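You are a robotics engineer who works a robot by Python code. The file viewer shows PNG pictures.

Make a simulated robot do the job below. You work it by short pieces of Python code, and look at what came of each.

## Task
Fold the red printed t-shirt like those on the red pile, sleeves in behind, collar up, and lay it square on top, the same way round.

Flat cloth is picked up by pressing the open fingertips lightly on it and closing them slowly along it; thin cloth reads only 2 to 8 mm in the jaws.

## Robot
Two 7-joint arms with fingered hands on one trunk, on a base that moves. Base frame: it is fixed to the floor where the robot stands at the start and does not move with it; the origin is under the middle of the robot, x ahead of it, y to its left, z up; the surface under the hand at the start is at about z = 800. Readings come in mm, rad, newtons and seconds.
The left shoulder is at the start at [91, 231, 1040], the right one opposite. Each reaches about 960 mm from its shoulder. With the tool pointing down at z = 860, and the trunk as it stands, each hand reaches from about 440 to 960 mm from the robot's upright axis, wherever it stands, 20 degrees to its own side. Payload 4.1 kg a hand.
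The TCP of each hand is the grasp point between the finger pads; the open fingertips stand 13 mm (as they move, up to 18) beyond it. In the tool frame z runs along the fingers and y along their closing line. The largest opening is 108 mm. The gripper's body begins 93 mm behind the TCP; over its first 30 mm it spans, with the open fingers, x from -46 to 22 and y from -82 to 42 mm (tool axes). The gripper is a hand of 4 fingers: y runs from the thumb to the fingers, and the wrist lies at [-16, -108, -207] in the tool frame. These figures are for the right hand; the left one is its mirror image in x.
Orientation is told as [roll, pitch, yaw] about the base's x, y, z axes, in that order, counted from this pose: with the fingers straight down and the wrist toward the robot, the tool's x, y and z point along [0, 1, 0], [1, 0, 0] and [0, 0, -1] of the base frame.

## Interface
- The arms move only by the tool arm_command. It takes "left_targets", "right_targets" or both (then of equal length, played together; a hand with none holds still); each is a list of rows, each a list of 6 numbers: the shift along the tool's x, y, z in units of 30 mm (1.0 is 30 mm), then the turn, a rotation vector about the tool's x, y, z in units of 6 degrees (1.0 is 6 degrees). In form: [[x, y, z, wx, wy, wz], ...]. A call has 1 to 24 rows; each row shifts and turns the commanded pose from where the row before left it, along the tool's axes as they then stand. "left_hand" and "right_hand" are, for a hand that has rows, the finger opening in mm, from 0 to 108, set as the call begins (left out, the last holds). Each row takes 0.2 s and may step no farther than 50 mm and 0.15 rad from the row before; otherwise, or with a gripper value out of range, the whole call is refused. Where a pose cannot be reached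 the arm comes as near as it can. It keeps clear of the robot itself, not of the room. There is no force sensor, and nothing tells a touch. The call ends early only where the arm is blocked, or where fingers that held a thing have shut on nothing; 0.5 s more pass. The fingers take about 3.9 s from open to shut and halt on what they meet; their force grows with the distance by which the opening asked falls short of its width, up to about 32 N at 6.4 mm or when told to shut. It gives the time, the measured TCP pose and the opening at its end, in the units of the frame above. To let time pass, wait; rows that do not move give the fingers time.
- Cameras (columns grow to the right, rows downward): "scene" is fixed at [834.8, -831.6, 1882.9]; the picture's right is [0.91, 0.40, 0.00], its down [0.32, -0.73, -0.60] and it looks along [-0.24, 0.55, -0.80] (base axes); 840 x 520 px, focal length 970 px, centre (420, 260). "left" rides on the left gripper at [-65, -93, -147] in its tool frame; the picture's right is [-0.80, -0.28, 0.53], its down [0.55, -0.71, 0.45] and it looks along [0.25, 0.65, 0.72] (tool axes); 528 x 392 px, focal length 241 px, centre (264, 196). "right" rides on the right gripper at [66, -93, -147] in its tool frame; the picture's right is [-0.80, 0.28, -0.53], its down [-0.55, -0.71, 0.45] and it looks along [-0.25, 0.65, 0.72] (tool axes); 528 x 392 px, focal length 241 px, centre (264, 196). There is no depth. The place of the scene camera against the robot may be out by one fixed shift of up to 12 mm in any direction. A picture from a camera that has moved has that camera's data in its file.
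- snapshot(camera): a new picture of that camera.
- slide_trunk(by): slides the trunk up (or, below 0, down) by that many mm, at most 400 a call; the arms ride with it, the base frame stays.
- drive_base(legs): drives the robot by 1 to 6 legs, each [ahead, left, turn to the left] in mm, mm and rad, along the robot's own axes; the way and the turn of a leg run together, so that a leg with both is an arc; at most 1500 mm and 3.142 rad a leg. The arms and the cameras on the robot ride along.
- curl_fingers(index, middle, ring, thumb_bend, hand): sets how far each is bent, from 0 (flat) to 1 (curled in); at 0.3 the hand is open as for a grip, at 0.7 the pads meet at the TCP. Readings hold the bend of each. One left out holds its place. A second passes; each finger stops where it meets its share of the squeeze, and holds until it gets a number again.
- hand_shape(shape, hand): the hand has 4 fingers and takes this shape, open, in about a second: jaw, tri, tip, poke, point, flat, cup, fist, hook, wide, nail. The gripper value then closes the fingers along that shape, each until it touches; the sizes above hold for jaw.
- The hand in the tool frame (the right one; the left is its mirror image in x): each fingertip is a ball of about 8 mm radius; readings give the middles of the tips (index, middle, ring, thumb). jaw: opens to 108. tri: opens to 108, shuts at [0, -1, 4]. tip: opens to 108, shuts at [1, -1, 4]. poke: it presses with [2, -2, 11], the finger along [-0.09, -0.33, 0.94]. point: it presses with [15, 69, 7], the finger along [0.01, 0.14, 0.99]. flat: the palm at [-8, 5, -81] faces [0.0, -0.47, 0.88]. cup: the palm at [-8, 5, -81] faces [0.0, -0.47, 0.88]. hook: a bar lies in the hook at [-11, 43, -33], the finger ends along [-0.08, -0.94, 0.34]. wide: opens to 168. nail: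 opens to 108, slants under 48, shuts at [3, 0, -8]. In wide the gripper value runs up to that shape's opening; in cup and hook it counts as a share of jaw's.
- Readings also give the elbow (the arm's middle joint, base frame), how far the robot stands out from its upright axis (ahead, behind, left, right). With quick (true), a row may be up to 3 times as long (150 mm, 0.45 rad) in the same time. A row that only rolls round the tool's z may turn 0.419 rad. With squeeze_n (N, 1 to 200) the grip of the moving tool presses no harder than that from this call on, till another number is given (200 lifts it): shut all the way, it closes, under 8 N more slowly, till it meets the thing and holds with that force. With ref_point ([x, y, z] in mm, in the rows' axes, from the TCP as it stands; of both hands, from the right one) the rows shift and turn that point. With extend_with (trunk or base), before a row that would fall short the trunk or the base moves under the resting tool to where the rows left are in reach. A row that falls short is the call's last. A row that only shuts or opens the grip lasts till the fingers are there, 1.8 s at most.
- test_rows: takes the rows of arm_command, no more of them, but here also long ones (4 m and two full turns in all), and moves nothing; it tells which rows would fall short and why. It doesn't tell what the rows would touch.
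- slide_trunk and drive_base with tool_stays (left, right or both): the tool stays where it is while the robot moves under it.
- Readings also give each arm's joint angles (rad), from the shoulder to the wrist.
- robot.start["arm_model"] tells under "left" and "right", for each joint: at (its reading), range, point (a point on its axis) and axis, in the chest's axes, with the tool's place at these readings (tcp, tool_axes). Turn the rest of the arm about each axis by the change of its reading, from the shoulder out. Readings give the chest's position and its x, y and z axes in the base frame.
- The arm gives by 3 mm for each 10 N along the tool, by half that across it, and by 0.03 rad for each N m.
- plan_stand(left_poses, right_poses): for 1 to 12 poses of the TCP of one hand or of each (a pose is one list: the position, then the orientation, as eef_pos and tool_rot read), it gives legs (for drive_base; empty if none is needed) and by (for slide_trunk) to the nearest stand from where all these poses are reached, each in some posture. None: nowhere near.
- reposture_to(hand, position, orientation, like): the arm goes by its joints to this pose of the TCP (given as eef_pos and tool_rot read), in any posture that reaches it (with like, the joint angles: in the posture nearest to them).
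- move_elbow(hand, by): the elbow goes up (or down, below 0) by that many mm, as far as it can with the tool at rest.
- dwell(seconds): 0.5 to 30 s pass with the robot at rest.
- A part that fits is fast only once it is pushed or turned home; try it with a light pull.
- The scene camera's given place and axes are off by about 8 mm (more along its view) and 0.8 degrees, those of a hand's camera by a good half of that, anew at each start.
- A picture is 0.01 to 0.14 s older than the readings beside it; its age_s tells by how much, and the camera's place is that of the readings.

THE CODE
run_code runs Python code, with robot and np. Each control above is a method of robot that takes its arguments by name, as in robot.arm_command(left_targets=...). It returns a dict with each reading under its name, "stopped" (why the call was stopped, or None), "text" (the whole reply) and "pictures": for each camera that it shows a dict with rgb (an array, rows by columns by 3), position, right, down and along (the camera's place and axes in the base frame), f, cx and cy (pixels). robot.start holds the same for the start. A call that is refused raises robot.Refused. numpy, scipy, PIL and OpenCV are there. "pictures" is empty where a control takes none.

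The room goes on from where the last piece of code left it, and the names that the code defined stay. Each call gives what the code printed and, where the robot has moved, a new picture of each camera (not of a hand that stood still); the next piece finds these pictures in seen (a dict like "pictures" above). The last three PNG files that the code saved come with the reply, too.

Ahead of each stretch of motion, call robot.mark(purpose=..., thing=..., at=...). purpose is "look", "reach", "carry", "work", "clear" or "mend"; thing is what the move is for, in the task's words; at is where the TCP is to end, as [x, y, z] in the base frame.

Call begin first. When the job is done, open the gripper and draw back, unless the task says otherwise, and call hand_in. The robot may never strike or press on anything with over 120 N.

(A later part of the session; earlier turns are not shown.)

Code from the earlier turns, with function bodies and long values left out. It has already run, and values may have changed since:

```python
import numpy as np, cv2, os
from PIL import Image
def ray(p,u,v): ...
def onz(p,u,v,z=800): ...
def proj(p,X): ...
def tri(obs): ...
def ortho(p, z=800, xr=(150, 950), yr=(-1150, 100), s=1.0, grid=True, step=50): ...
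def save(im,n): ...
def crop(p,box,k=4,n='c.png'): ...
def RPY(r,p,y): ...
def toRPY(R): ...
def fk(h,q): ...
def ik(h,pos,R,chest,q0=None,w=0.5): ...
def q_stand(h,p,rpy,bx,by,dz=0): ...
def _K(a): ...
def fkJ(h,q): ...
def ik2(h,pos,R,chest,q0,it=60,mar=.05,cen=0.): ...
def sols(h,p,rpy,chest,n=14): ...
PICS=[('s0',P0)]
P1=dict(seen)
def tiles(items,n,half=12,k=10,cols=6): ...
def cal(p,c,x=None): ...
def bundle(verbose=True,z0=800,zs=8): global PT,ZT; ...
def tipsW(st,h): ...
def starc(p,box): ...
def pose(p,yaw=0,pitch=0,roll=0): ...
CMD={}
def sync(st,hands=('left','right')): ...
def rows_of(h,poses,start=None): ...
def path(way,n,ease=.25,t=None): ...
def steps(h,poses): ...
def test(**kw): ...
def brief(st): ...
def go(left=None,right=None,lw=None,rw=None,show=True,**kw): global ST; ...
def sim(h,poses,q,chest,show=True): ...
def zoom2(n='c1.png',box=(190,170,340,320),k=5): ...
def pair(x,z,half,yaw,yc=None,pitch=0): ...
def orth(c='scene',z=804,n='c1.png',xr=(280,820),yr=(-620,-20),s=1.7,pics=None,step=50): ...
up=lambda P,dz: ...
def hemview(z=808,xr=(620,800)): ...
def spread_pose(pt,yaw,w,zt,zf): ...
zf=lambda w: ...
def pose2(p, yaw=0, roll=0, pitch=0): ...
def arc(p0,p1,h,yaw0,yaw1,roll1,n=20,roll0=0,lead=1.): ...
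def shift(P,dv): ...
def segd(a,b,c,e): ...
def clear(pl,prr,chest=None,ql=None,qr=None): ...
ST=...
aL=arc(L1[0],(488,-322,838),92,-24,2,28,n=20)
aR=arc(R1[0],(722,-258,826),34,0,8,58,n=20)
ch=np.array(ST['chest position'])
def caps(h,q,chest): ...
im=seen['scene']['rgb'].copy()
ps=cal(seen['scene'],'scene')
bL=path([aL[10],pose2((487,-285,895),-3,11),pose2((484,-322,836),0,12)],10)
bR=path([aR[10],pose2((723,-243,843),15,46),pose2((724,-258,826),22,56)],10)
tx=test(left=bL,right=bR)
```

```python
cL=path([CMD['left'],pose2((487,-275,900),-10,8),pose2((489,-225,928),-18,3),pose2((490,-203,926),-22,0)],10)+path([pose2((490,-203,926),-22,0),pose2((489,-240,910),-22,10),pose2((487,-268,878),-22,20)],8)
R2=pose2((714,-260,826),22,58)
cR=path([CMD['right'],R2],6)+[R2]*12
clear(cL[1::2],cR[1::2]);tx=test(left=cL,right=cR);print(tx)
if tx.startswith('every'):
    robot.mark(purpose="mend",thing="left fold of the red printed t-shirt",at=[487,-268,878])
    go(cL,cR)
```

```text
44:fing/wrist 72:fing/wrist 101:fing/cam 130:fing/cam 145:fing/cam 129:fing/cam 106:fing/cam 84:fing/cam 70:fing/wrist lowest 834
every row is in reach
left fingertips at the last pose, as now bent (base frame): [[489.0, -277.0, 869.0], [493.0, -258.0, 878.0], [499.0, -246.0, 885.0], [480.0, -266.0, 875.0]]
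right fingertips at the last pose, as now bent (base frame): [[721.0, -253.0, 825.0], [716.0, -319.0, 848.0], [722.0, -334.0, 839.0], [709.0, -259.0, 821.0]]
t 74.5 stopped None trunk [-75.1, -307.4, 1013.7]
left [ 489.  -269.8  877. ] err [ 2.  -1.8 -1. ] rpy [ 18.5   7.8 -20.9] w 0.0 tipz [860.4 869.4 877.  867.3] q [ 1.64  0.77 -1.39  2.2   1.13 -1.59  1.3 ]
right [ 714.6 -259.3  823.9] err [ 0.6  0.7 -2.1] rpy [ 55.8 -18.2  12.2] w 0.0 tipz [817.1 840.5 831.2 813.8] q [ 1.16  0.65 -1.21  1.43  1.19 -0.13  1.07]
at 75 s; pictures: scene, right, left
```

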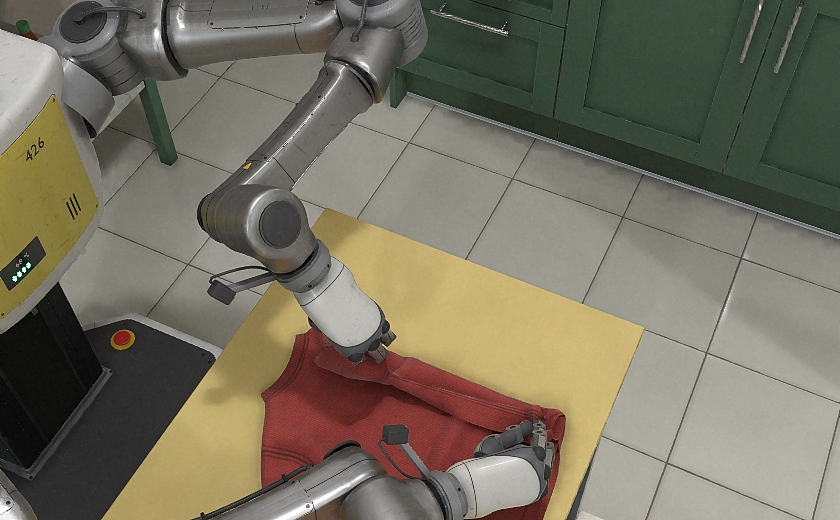

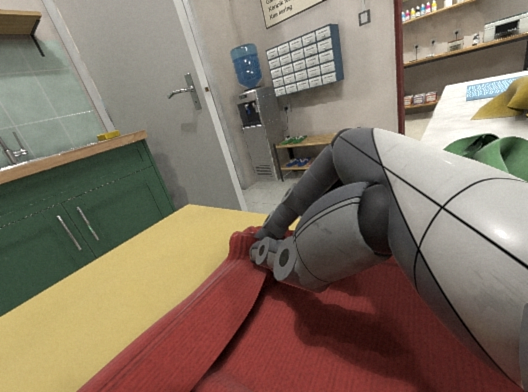

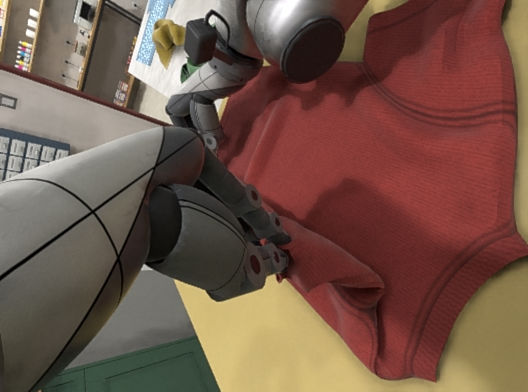

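```python
orth(z=807,xr=(340,800),yr=(-540,-140),s=2.4,step=20)
crop(seen['scene'],(250,300,600,480),4,'c2.png');zoom2('c3.png',box=(110,190,310,390),k=4)
```

```text
at 75 s; pictures: c1.png, c2.png, c3.png
```

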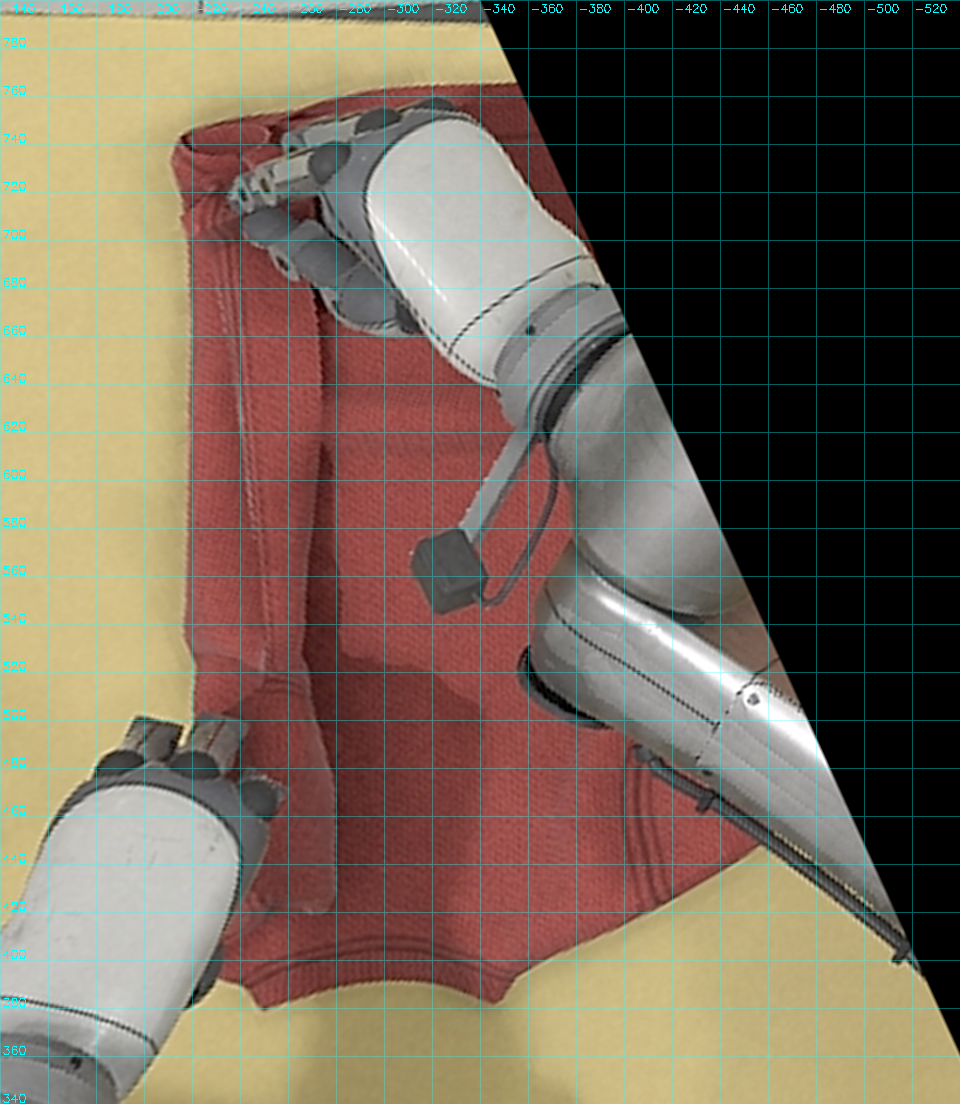

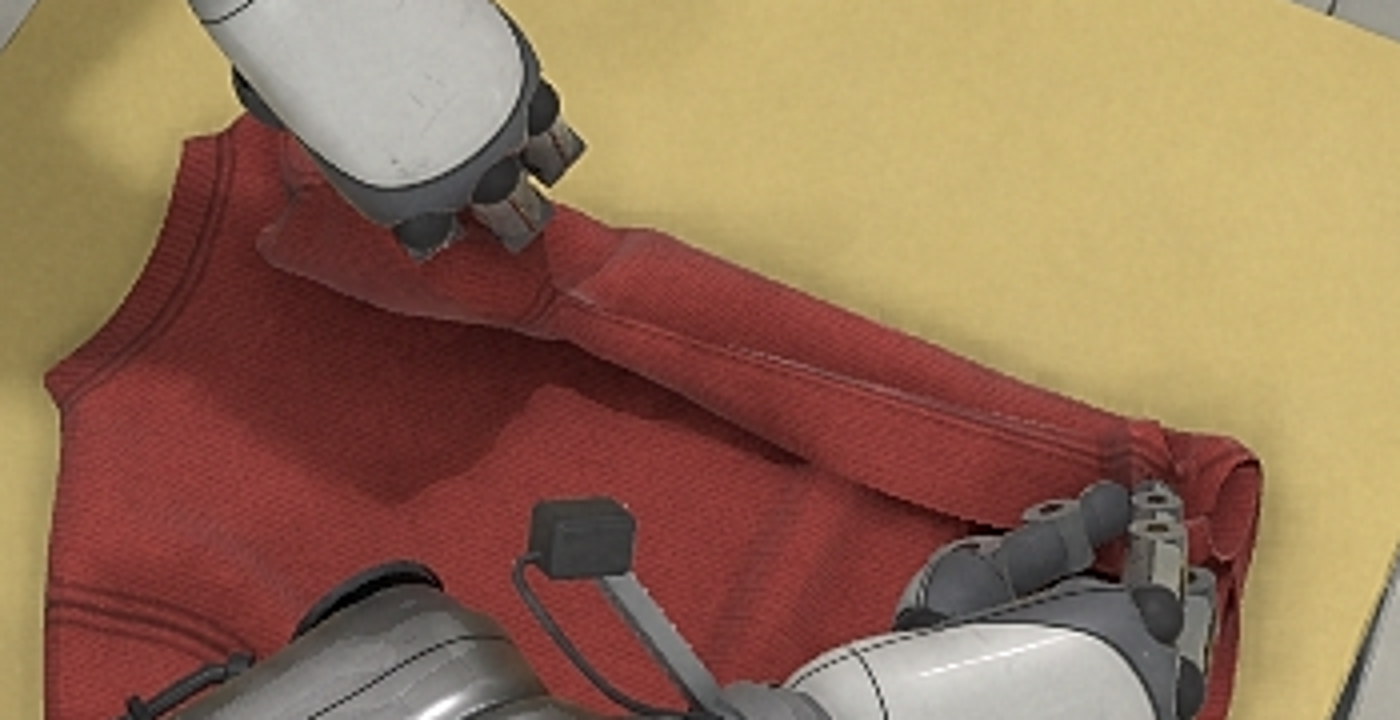

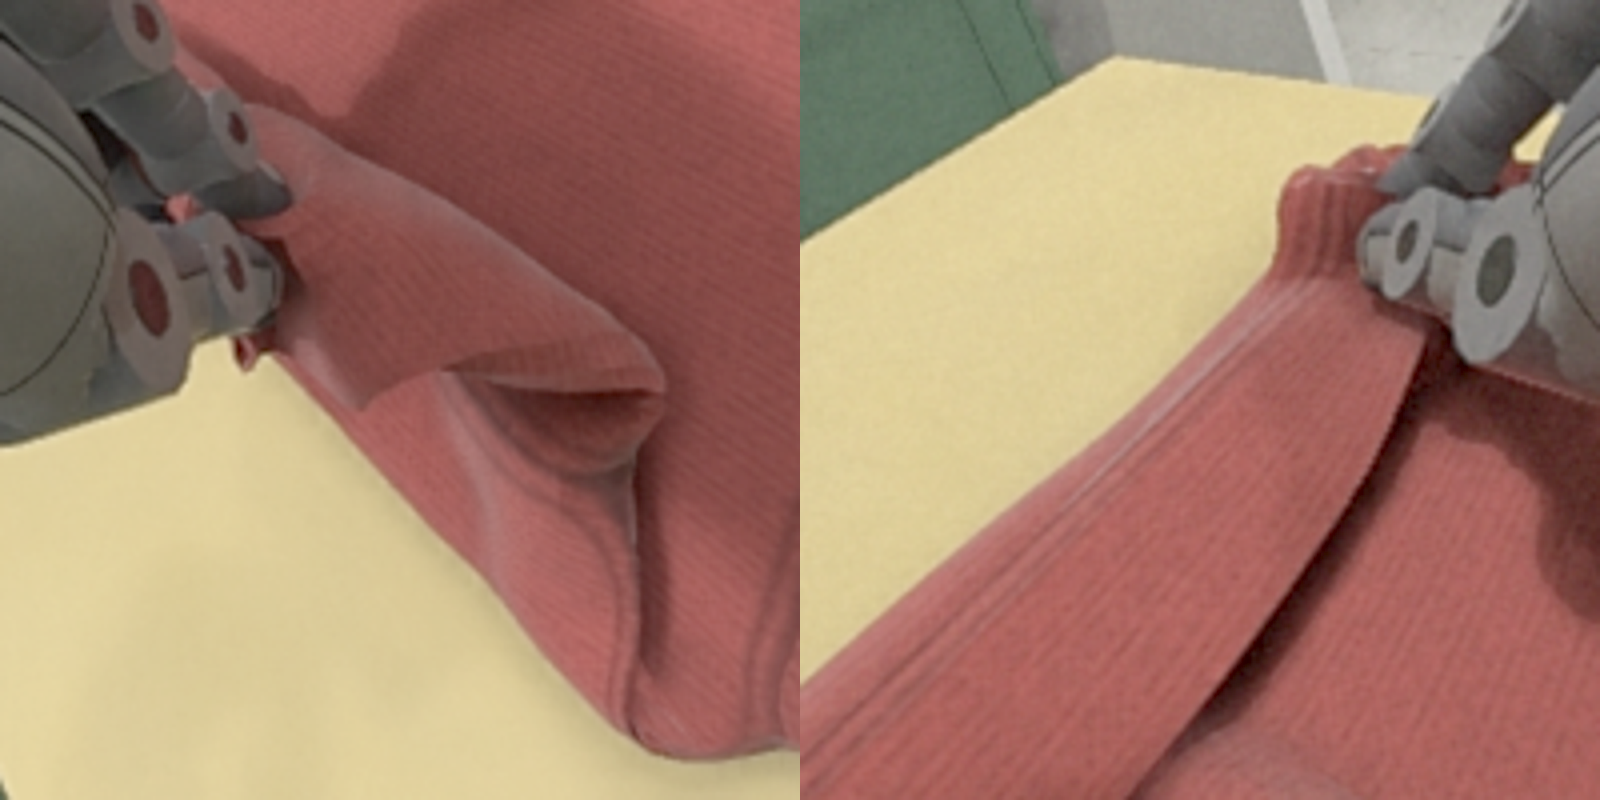

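```python
R3=pose2((714,-270,834),8,74)
eR=path([CMD['right'],R3],4)
fR=path([R3,pose2((716,-276,835),8,74)],4)+path([pose2((716,-276,835),8,74),pose2((720,-310,860),6,62),pose2((726,-400,900),3,25),pose2((730,-445,900),0,0)],14)
hold=lambda h,n:[CMD[h]]*n
clear(hold('left',11),(eR+fR)[1::2]);tx=test(right=eR+fR);print(tx,steps('right',eR+fR))
if tx.startswith('every'):
    robot.mark(purpose="work",thing="fold the left side of the red printed t-shirt in",at=[714,-270,834])
    go(right=eR)
    robot.mark(purpose="clear",thing="left side of the red printed t-shirt",at=[730,-445,900])
    go(right=fR,rw=30)
```

```text
80:fing/wrist 84:fing/wrist 87:fing/wrist 89:fing/wrist 88:fing/wrist 92:fing/wrist 105:hand/wrist 112:hand/wrist 110:hand/wrist 98:hand/wrist 91:hand/wrist lowest 813
every row is in reach
right fingertips at the last pose, as now bent (base frame): [[738.0, -443.0, 893.0], [728.0, -455.0, 961.0], [727.0, -472.0, 969.0], [724.0, -444.0, 896.0]] (np.float64(18.8), np.float64(0.132))
t 78.5 stopped stopped in row 3 (right hand): the arm was blocked; the commanded pose is now the measured one trunk [-75.1, -307.4, 1013.6]
left [ 489.1 -269.8  876.9] err [ 2.1 -1.8 -1.1] rpy [ 18.5   7.8 -21. ] w 0.0 tipz [860.3 869.3 876.9 867.2] q [ 1.64  0.77 -1.39  2.2   1.13 -1.59  1.3 ]
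right [ 715.5 -261.5  827.9] err [ 1.5  8.5 -6.1] rpy [ 58.6 -17.1  10.5] w 0.0 tipz [821.1 842.  831.8 818. ] q [ 1.15  0.65 -1.19  1.43  1.21 -0.12  1.09]
clock: 78.5
left_eef_pos: [489.1, -269.8, 876.9]
left_tool_rot: [0.323, 0.136, -0.367]
left_width: 0.0
left_shape: jaw
left_bend: [0.7, 0.72, 0.72, 0.69]
left_fingertips: [[-9.9, 4.0, 5.3], [11.0, 0.4, 3.2], [27.2, -0.5, 0.7], [-0.4, -9.4, 3.0]]
left_joint angles: [1.644, 0.768, -1.391, 2.201, 1.129, -1.592, 1.3]
left_elbow: [366.0, 54.0, 1109.0]
right_eef_pos: [715.5, -261.5, 827.9]
right_tool_rot: [1.023, -0.299, 0.183]
right_width: 0.0
right_shape: tip
right_bend: [0.67, 1.0, 1.0, 0.69]
right_fingertips: [[1.7, 7.1, 4.5], [-10.6, -3.0, -63.5], [-27.5, -3.8, -71.3], [1.1, -7.0, 1.4]]
right_joint angles: [1.148, 0.654, -1.19, 1.428, 1.21, -0.124, 1.093]
right_elbow: [352.0, -684.0, 923.0]
right joints allow a turn about the tool's z of: [2.094, 0.0]
trunk travel left (down, up): [-521.0, 419.0]
robot x, y, heading: [-82.5, -304.4, 0.002]
stands out: [850.0, 290.0, 430.0, 450.0]
chest position: [-75.1, -307.4, 1013.6]
chest axes: [[1.0, 0.0006, -0.0049], [-0.0006, 1.0, 0.0003], [0.0049, -0.0003, 1.0]]
stopped in row 3 (right hand): the arm was blocked; the commanded pose is now the measured one
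t 83.6 stopped None trunk [-75.0, -307.3, 1014.6]
left [ 489.1 -269.6  877. ] err [ 2.1 -1.6 -1. ] rpy [ 18.5   7.7 -21. ] w 0.0 tipz [860.4 869.4 877.  867.3] q [ 1.64  0.77 -1.39  2.2   1.13 -1.59  1.3 ]
right [ 729.3 -414.4  936.5] err [-0.7 30.6 36.5] rpy [-14.3 -10.1   6. ] w 29.9 tipz [928.7 977.6 991.4 922.1] q [ 1.64  0.75 -1.44  1.57  0.9  -1.28  1.14]
at 84 s; pictures: scene, right
```

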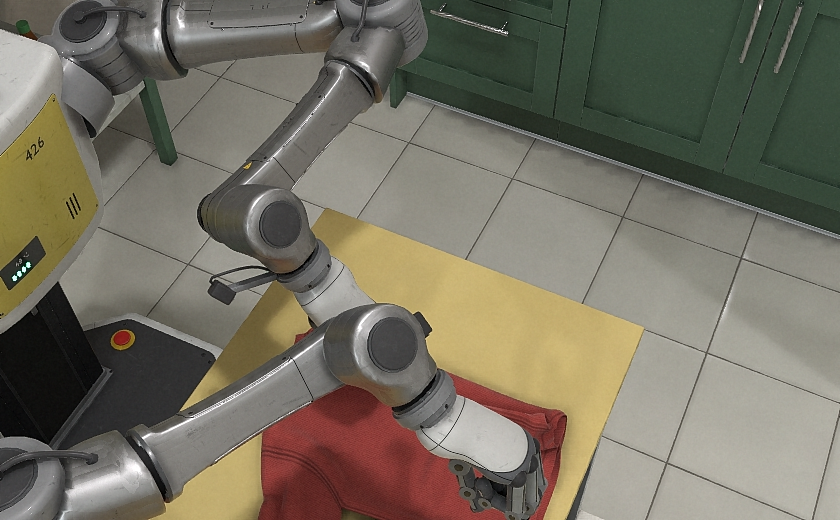

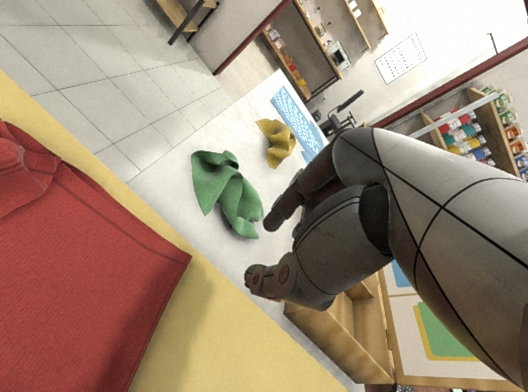

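```python
sync(ST,('right',))
_go=go
def go(*a,**k):
    s=_go(*a,**k)
    if s['stopped']:
        sync(s);raise RuntimeError('stopped: '+str(s['stopped']))
    return s
def clear(pl,prr,chest=None,ql=None,qr=None,ret=False):
    chest=np.array(ST['chest position'] if chest is None else chest,float)
    ql=np.array(ST['left_joint angles'] if ql is None else ql);qr=np.array(ST['right_joint angles'] if qr is None else qr);out=[];low=(1e9,);pil=(1e9,);el=[]
    for a,b in zip(pl,prr):
        ql,e1,eL=ik2('left',*a,chest,ql,cen=.05,it=30);qr,e2,eR_=ik2('right',*b,chest,qr,cen=.05,it=30);el.append((int(eL[2]),int(eR_[2])))
        A=caps('left',ql,chest);B=caps('right',qr,chest);A['elb']=(eL,eL,85);B['elb']=(eR_,eR_,85)
        m=min((segd(*A[i][:2],*B[j][:2])-A[i][2]-B[j][2],i,j) for i in A for j in B)
        for hn,C in (('L',A),('R',B)):
            for k in C:
                if k in('fing','fing2','thumb'):continue
                X=C[k][0]+(C[k][1]-C[k][0])*np.linspace(0,1,10)[:,None]
                low=min(low,(round(X[:,2].min()-C[k][2]),hn+k))
                dd=np.linalg.norm(X-np.clip(X,[320,-775,800],[530,-585,862]),axis=1).min()-C[k][2];pil=min(pil,(round(dd),hn+k))
        out.append(f"{m[0]:.0f}:{m[1]}/{m[2]}"+('!' if max(e1,e2)>2 else ''))
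    print(' '.join(out),'| lowest',low,'| pile',pil,'| elbows z',el[0],el[-1])
    if ret:return ql,qr
sn=robot.snapshot(camera='left');seen['left']=sn['pictures']['left']
crop(seen['scene'],(420,350,600,480),6,'c1.png');crop(seen['left'],(150,0,528,392),3,'c2.png');crop(seen['right'],(0,90,200,290),5,'c3.png')
```

```text
at 84 s; pictures: c1.png, c2.png, c3.png
```

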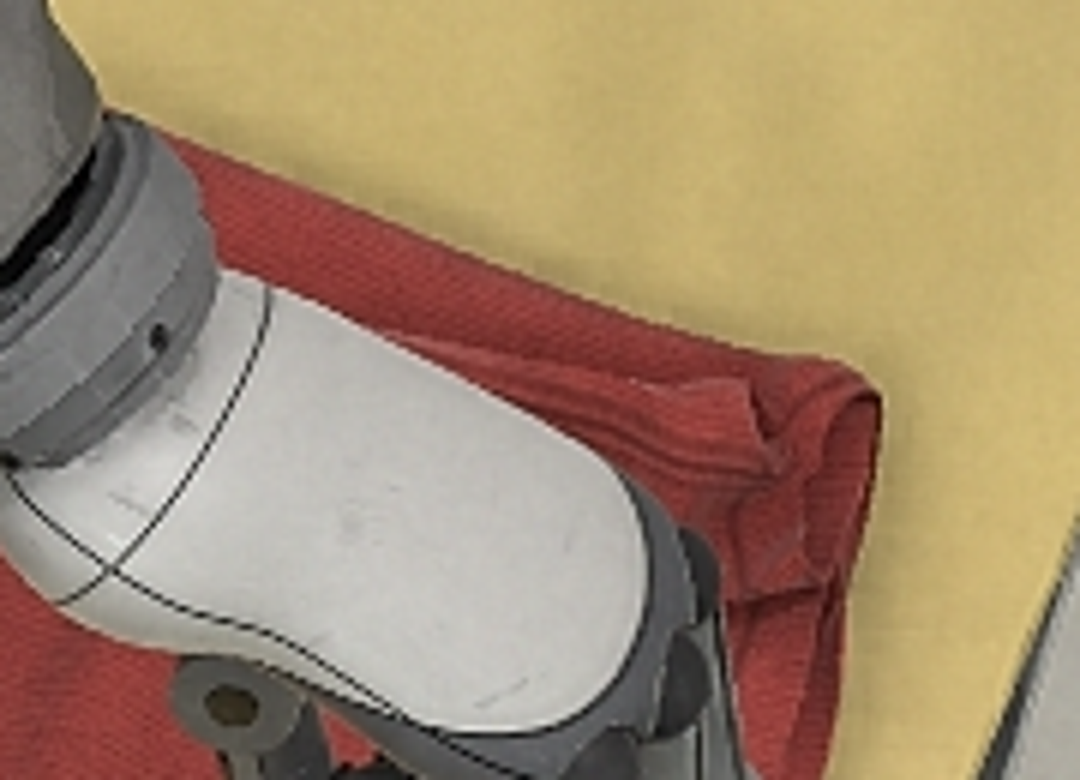

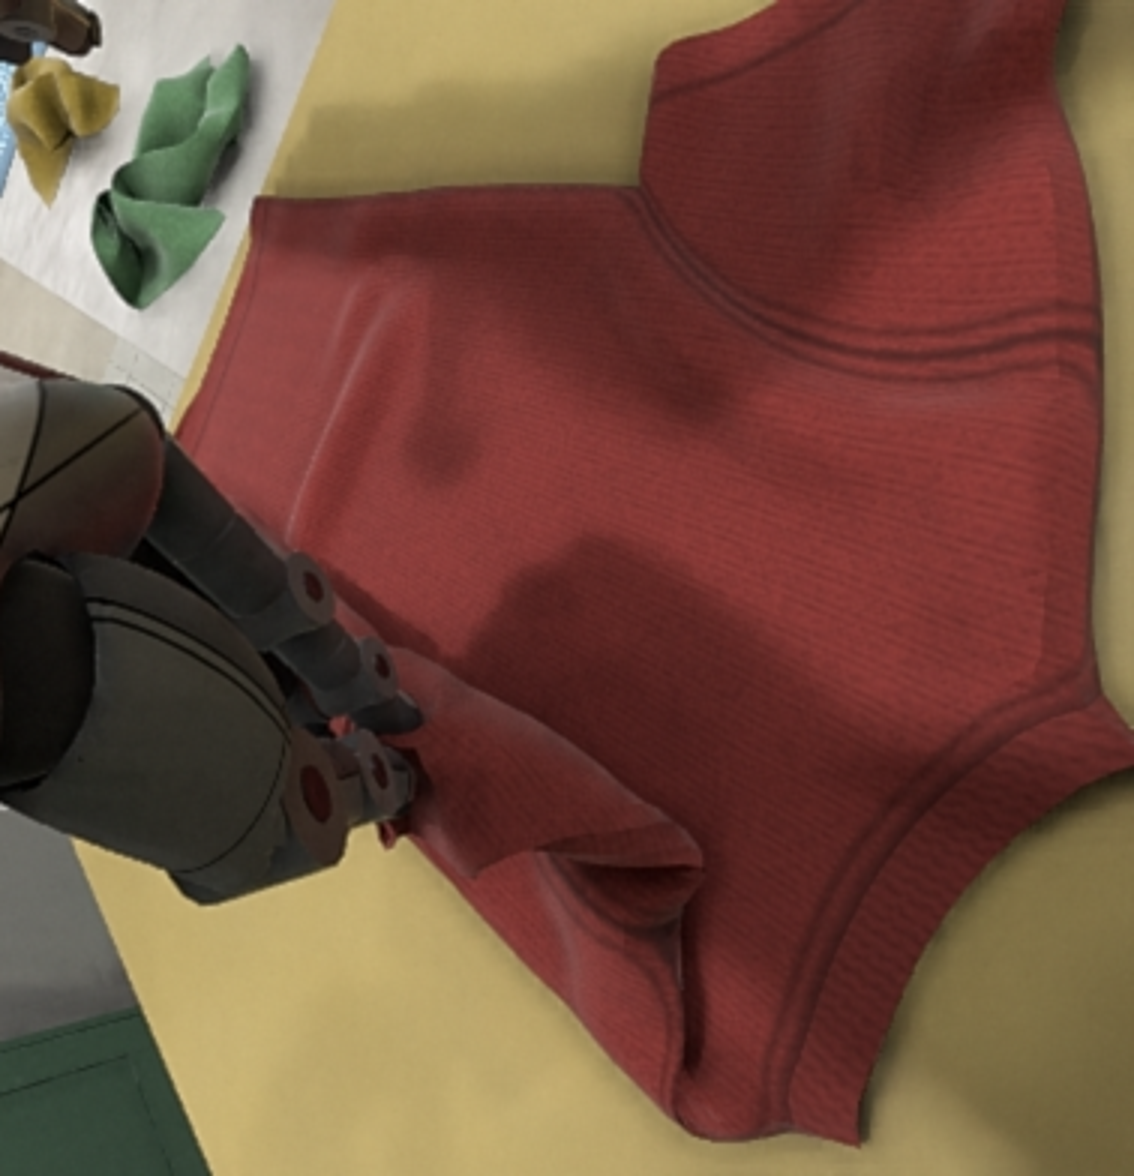

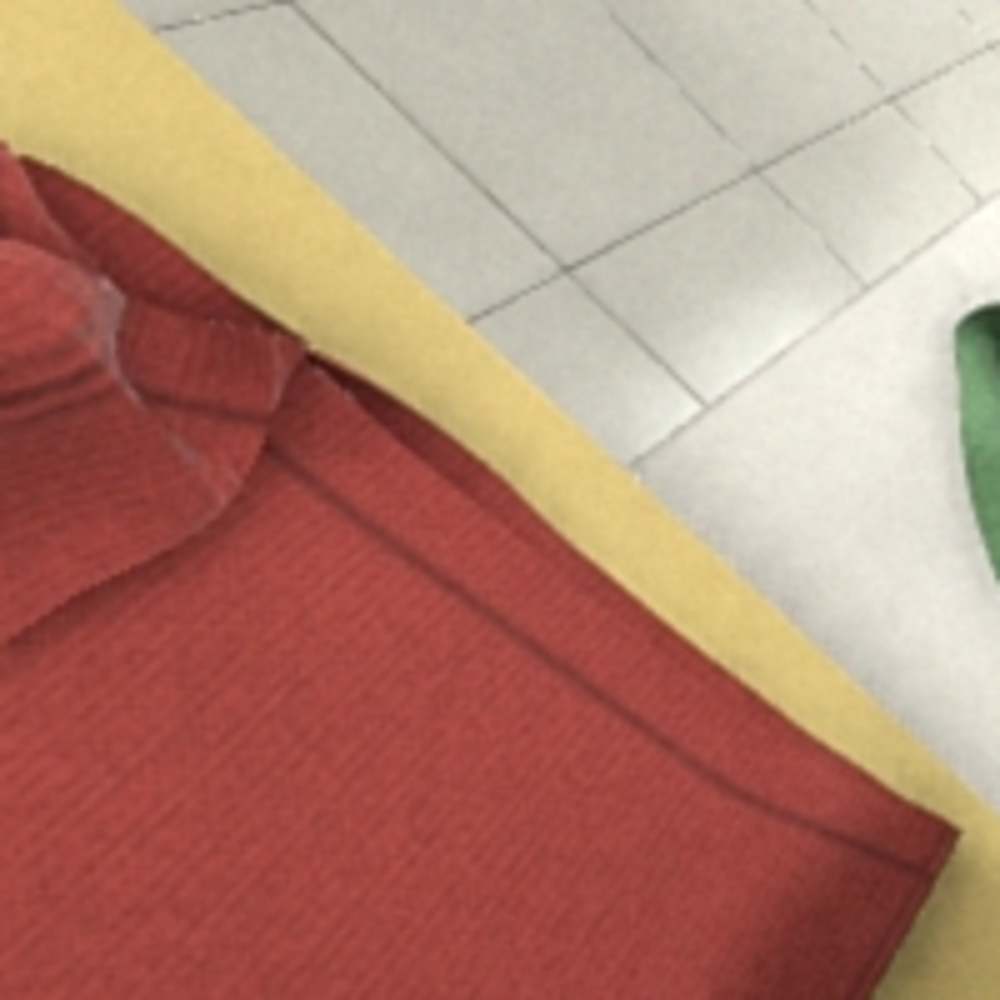

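```python
gL=path([CMD['left'],pose2((487,-284,872),-22,52),pose2((487,-298,850),-22,80)],10,t=[0,1,2])
clear(gL,hold('right',10));tx=test(left=gL);print(tx,steps('left',gL))
```

```text
37:hand/wrist 30:hand/wrist 25:hand/wrist 25:wrist/fore 15:wrist/fore 13:wrist/fore 22:wrist/fore 39:wrist/fore 56:wrist/fore 65:wrist/fore | lowest (827, 'Lcam') | pile (68, 'Lw7') | elbows z (1126, 1103) (1178, 1100)
every row is in reach
left fingertips at the last pose, as now bent (base frame): [[489.0, -296.0, 838.0], [493.0, -294.0, 859.0], [499.0, -295.0, 874.0], [480.0, -296.0, 851.0]] (np.float64(7.2), np.float64(0.139))
at 84 s; pictures: scene
```

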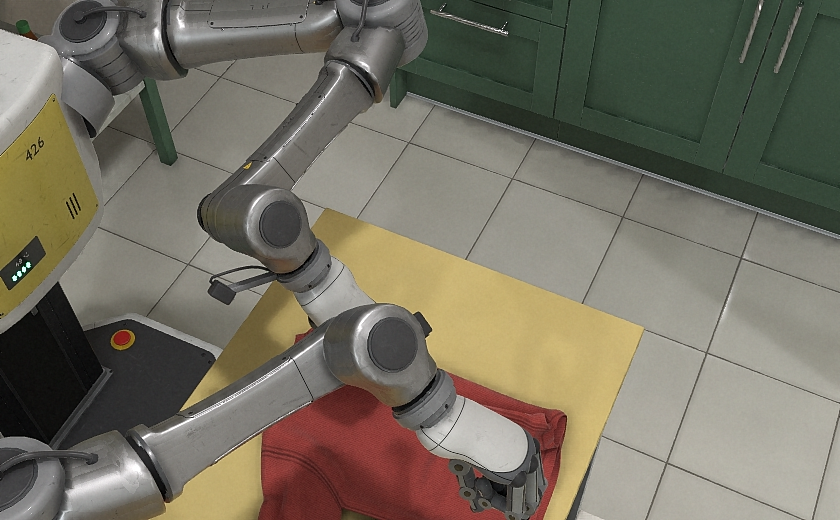

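```python
gR=path([CMD['right'],pose2((690,-520,975),8),pose2((610,-620,990),15)],14)
gL2=hold('left',2)+path([CMD['left'],pose2((487,-284,872),-22,52),pose2((487,-298,850),-22,80)],12,t=[0,1,2])
clear(gL2,gR);tx=test(left=gL2,right=gR);print(tx,steps('left',gL2),steps('right',gR))
if tx.startswith('every'):
    robot.mark(purpose="work",thing="fold the left sleeve of the red printed t-shirt in",at=[487,-298,850])
    go(gL2,gR);print(ST['left_elbow'],ST['right_elbow'])
```

```text
47:hand/wrist 60:hand/wrist 76:hand/wrist 79:wrist/wrist 77:wrist/wrist 78:wrist/wrist 84:wrist/wrist 90:wrist/wrist 96:wrist/wrist 107:wrist/wrist 123:wrist/wrist 140:wrist/wrist 154:wrist/wrist 161:wrist/wrist | lowest (827, 'Lcam') | pile (68, 'Lw7') | elbows z (1121, 1104) (1179, 1131)
every row is in reach
left fingertips at the last pose, as now bent (base frame): [[489.0, -296.0, 839.0], [493.0, -294.0, 859.0], [499.0, -295.0, 874.0], [480.0, -296.0, 851.0]]
right fingertips at the last pose, as now bent (base frame): [[633.0, -614.0, 986.0], [609.0, -630.0, 1041.0], [610.0, -648.0, 1050.0], [588.0, -627.0, 987.0]] (np.float64(5.7), np.float64(0.117)) (np.float64(26.2), np.float64(0.051))
t 87.6 stopped None trunk [-75.7, -309.4, 1014.7]
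left [ 488.9 -299.4  849. ] err [ 1.9 -1.4 -1. ] rpy [79.  22.2 -4.2] w 0.0 tipz [828.7 850.3 865.8 842.3] q [ 2.04  0.08 -2.    1.7   1.5  -1.85  1.03]
right [ 611.1 -620.4  989.3] err [ 1.1 -0.4 -0.7] rpy [-0.2 -0.3 15. ] w 29.9 tipz [ 977.3 1031.2 1041.7  978.5] q [ 1.53  1.37 -1.2   1.87  1.47 -1.14  0.66]
[342.0, -229.0, 1161.0] [222.0, -846.0, 1133.0]
at 88 s; pictures: scene, right, left
```

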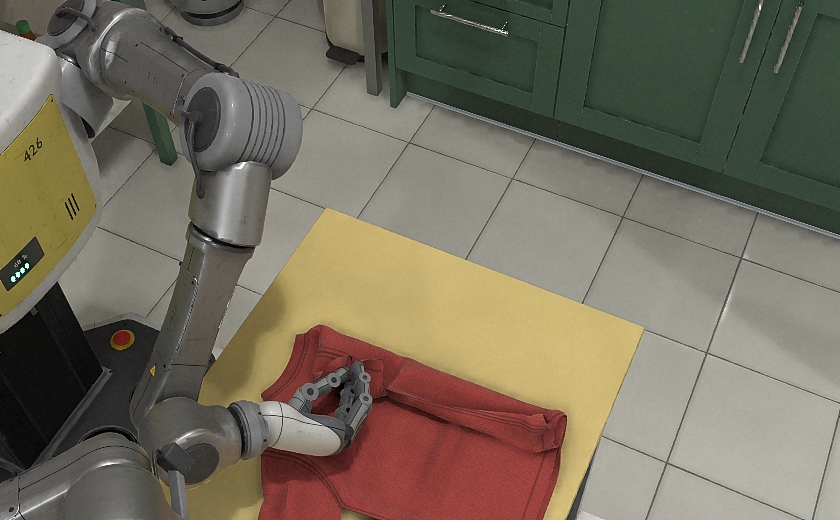

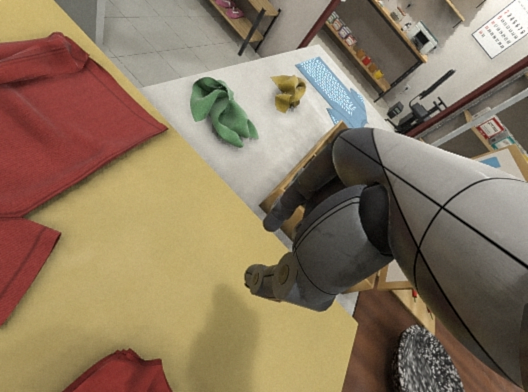

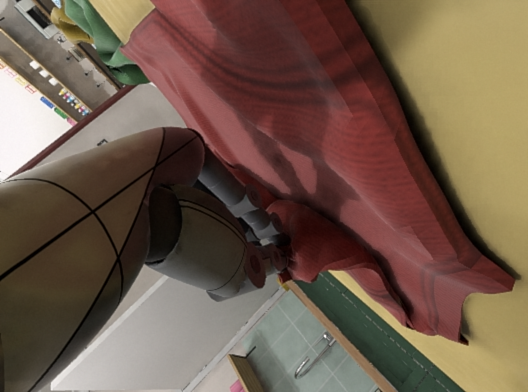

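```python
P7=dict(seen);PICS.append(('s7',P7))
orth(z=807,xr=(340,800),yr=(-540,-140),s=2.4,step=20)
a=np.array(Image.fromarray(seen['scene']['rgb']).crop((270,300,450,460)).resize((900,800),Image.BICUBIC));b=np.array(Image.fromarray(seen['left']['rgb']).crop((230,170,430,370)).resize((800,800),Image.BICUBIC))
save((255*(np.hstack([a,b])/255.)**.7).astype(np.uint8),'c2.png')
kw=dict(z=856,xr=(440,600),yr=(-760,-520),s=3,step=20)
save(np.hstack([ortho(cal(P1['right'],'right'),**kw),ortho(cal(seen['right'],'right'),**kw)]),'c3.png')
```

```text
at 88 s; pictures: c1.png, c2.png, c3.png
```

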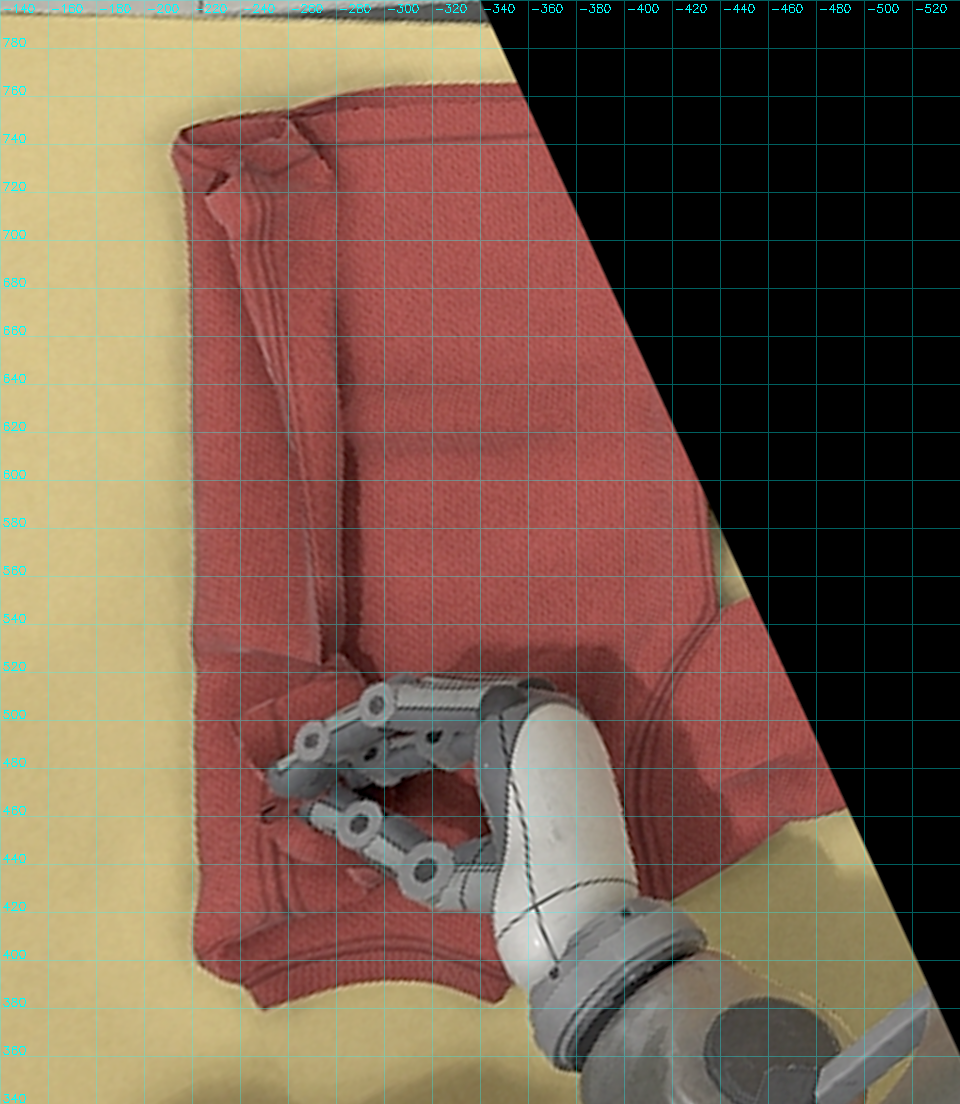

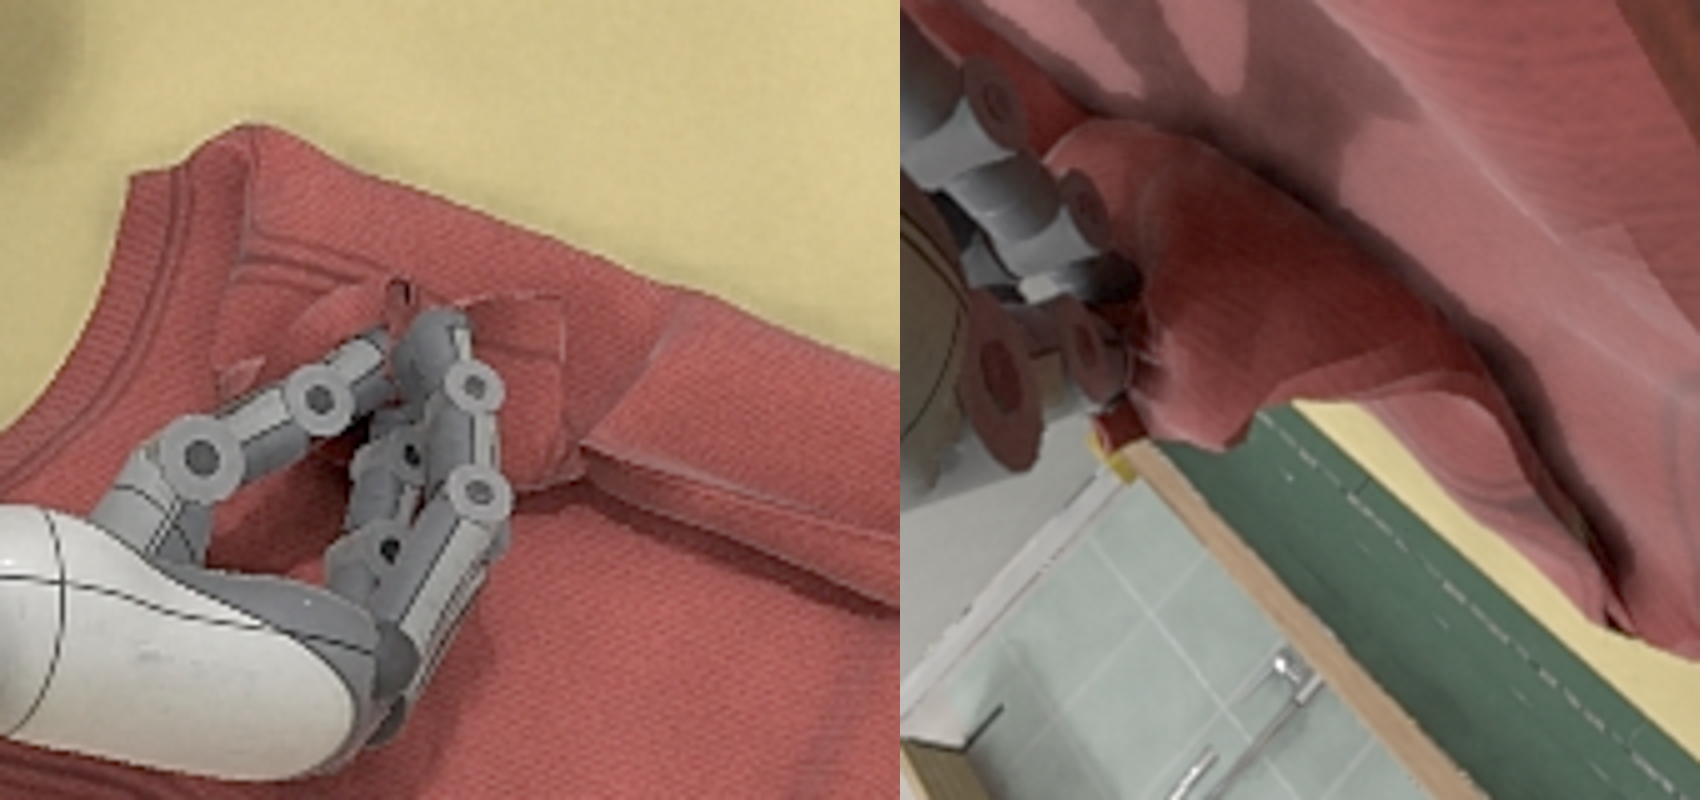

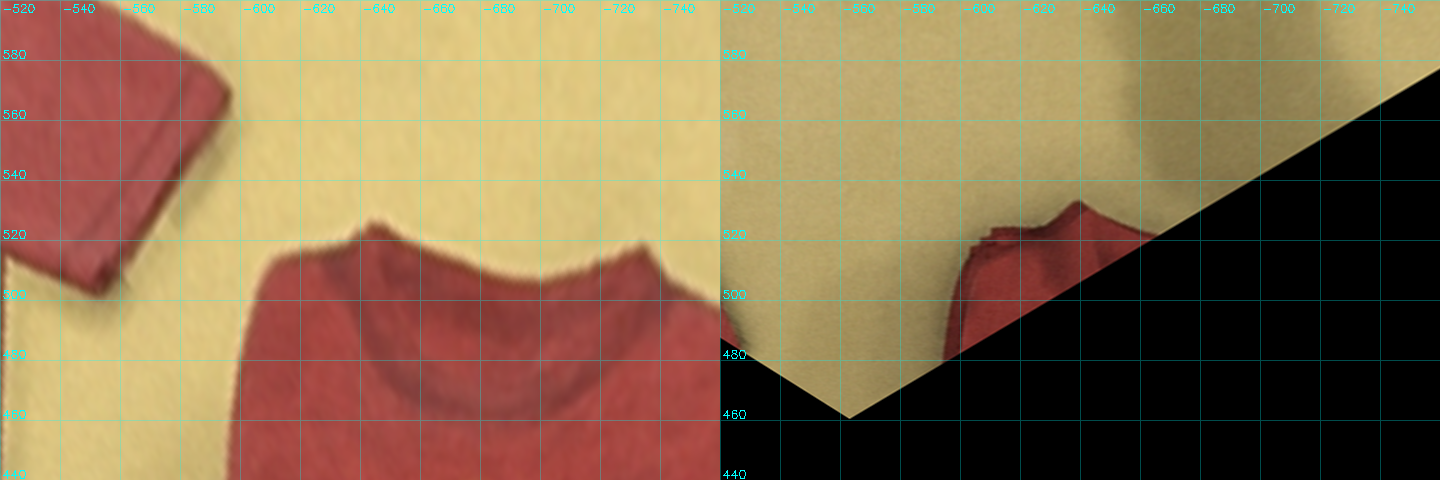

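```python
h1=path([CMD['left'],pose2((487,-311,837),-22,81)],3)
h2=path([h1[-1],pose2((487,-340,839),-22,80),pose2((492,-362,862),-20,68),pose2((530,-365,915),-12,35),pose2((590,-370,940),-5,5)],18,ease=.12,t=[0,4,7,12,18])
clear((h1+h2)[::2],hold('right',11));tx=test(left=h1+h2);print(tx,steps('left',h1+h2))
if tx.startswith('every'):
    robot.mark(purpose="work",thing="fold the left sleeve of the red printed t-shirt in",at=[487,-311,837])
    go(h1)
    robot.mark(purpose="clear",thing="left sleeve of the red printed t-shirt",at=[590,-370,940])
    go(h2,lw=60)
```

```text
163:wrist/thumb 161:wrist/thumb 157:wrist/thumb 149:wrist/thumb 125:wrist/wrist 83:wrist/wrist 59:wrist/cam 70:wrist/cam 94:wrist/cam 97:cam/cam 103:cam/cam | lowest (811, 'Lcam') | pile (37, 'Lw7') | elbows z (1164, 1132) (1207, 1129)
every row is in reach
left fingertips at the last pose, as now bent (base frame): [[595.0, -381.0, 933.0], [593.0, -360.0, 936.0], [595.0, -345.0, 941.0], [584.0, -371.0, 936.0]] (np.float64(16.4), np.float64(0.131))
t 88.7 stopped None trunk [-75.7, -309.5, 1014.7]
left [ 488.4 -311.8  836.6] err [ 1.4 -0.8 -0.4] rpy [80.3 22.3 -3.6] w 0.0 tipz [816.4 838.  853.5 830. ] q [ 2.02  0.03 -2.01  1.64  1.5  -1.86  1.01]
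right [ 611.1 -620.5  989.4] err [ 1.1 -0.5 -0.6] rpy [-0.2 -0.3 15.1] w 29.9 tipz [ 977.4 1031.3 1041.8  978.6] q [ 1.53  1.37 -1.2   1.87  1.47 -1.14  0.66]
t 93.1 stopped None trunk [-75.5, -308.6, 1012.9]
left [ 591.9 -371.6  938.3] err [ 1.9 -1.6 -1.7] rpy [ 4.8  0.8 -5.2] w 60.5 tipz [924.6 926.6 931.5 927.8] q [ 1.95  0.58 -1.61  1.74  1.31 -1.27  1.53]
right [ 611.  -620.4  989.2] err [ 1.  -0.4 -0.8] rpy [-0.2 -0.3 15. ] w 29.9 tipz [ 977.2 1031.1 1041.6  978.4] q [ 1.53  1.37 -1.2   1.87  1.47 -1.14  0.65]
at 93 s; pictures: scene, left
```

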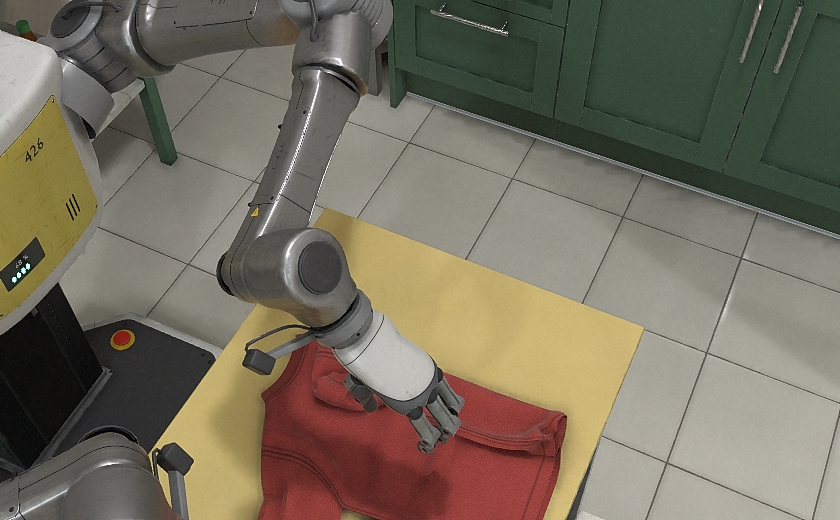

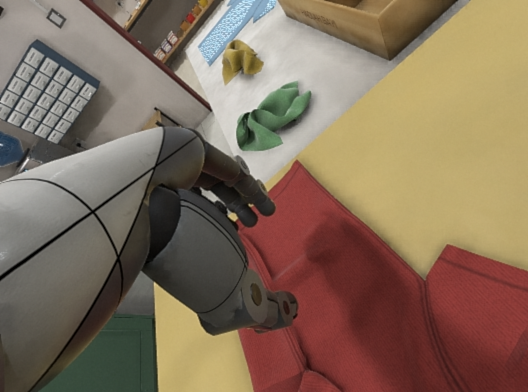

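```python
P8=dict(seen);PICS.append(('s8',P8))
orth(z=807,xr=(340,800),yr=(-540,-140),s=2.4,step=20)
crop(seen['scene'],(240,310,460,490),5,'c2.png')
kw=dict(z=804,xr=(420,800),yr=(-580,-340),s=2.6,step=20)
save((255*(np.hstack([ortho(cal(seen['left'],'left'),**kw),ortho(cal(P7['right'],'right'),**kw)])/255.)**.8).astype(np.uint8),'c3.png')
brief(ST);print(CMD['left'][0],CMD['right'][0])
```

```text
t 93.1 stopped None trunk [-75.5, -308.6, 1012.9]
left [ 591.9 -371.6  938.3] err [ 1.9 -1.6 -1.7] rpy [ 4.8  0.8 -5.2] w 60.5 tipz [924.6 926.6 931.5 927.8] q [ 1.95  0.58 -1.61  1.74  1.31 -1.27  1.53]
right [ 611.  -620.4  989.2] err [ 1.  -0.4 -0.8] rpy [-0.2 -0.3 15. ] w 29.9 tipz [ 977.2 1031.1 1041.6  978.4] q [ 1.53  1.37 -1.2   1.87  1.47 -1.14  0.65]
[ 590. -370.  940.] [ 610. -620.  990.]
at 93 s; pictures: c1.png, c2.png, c3.png
```

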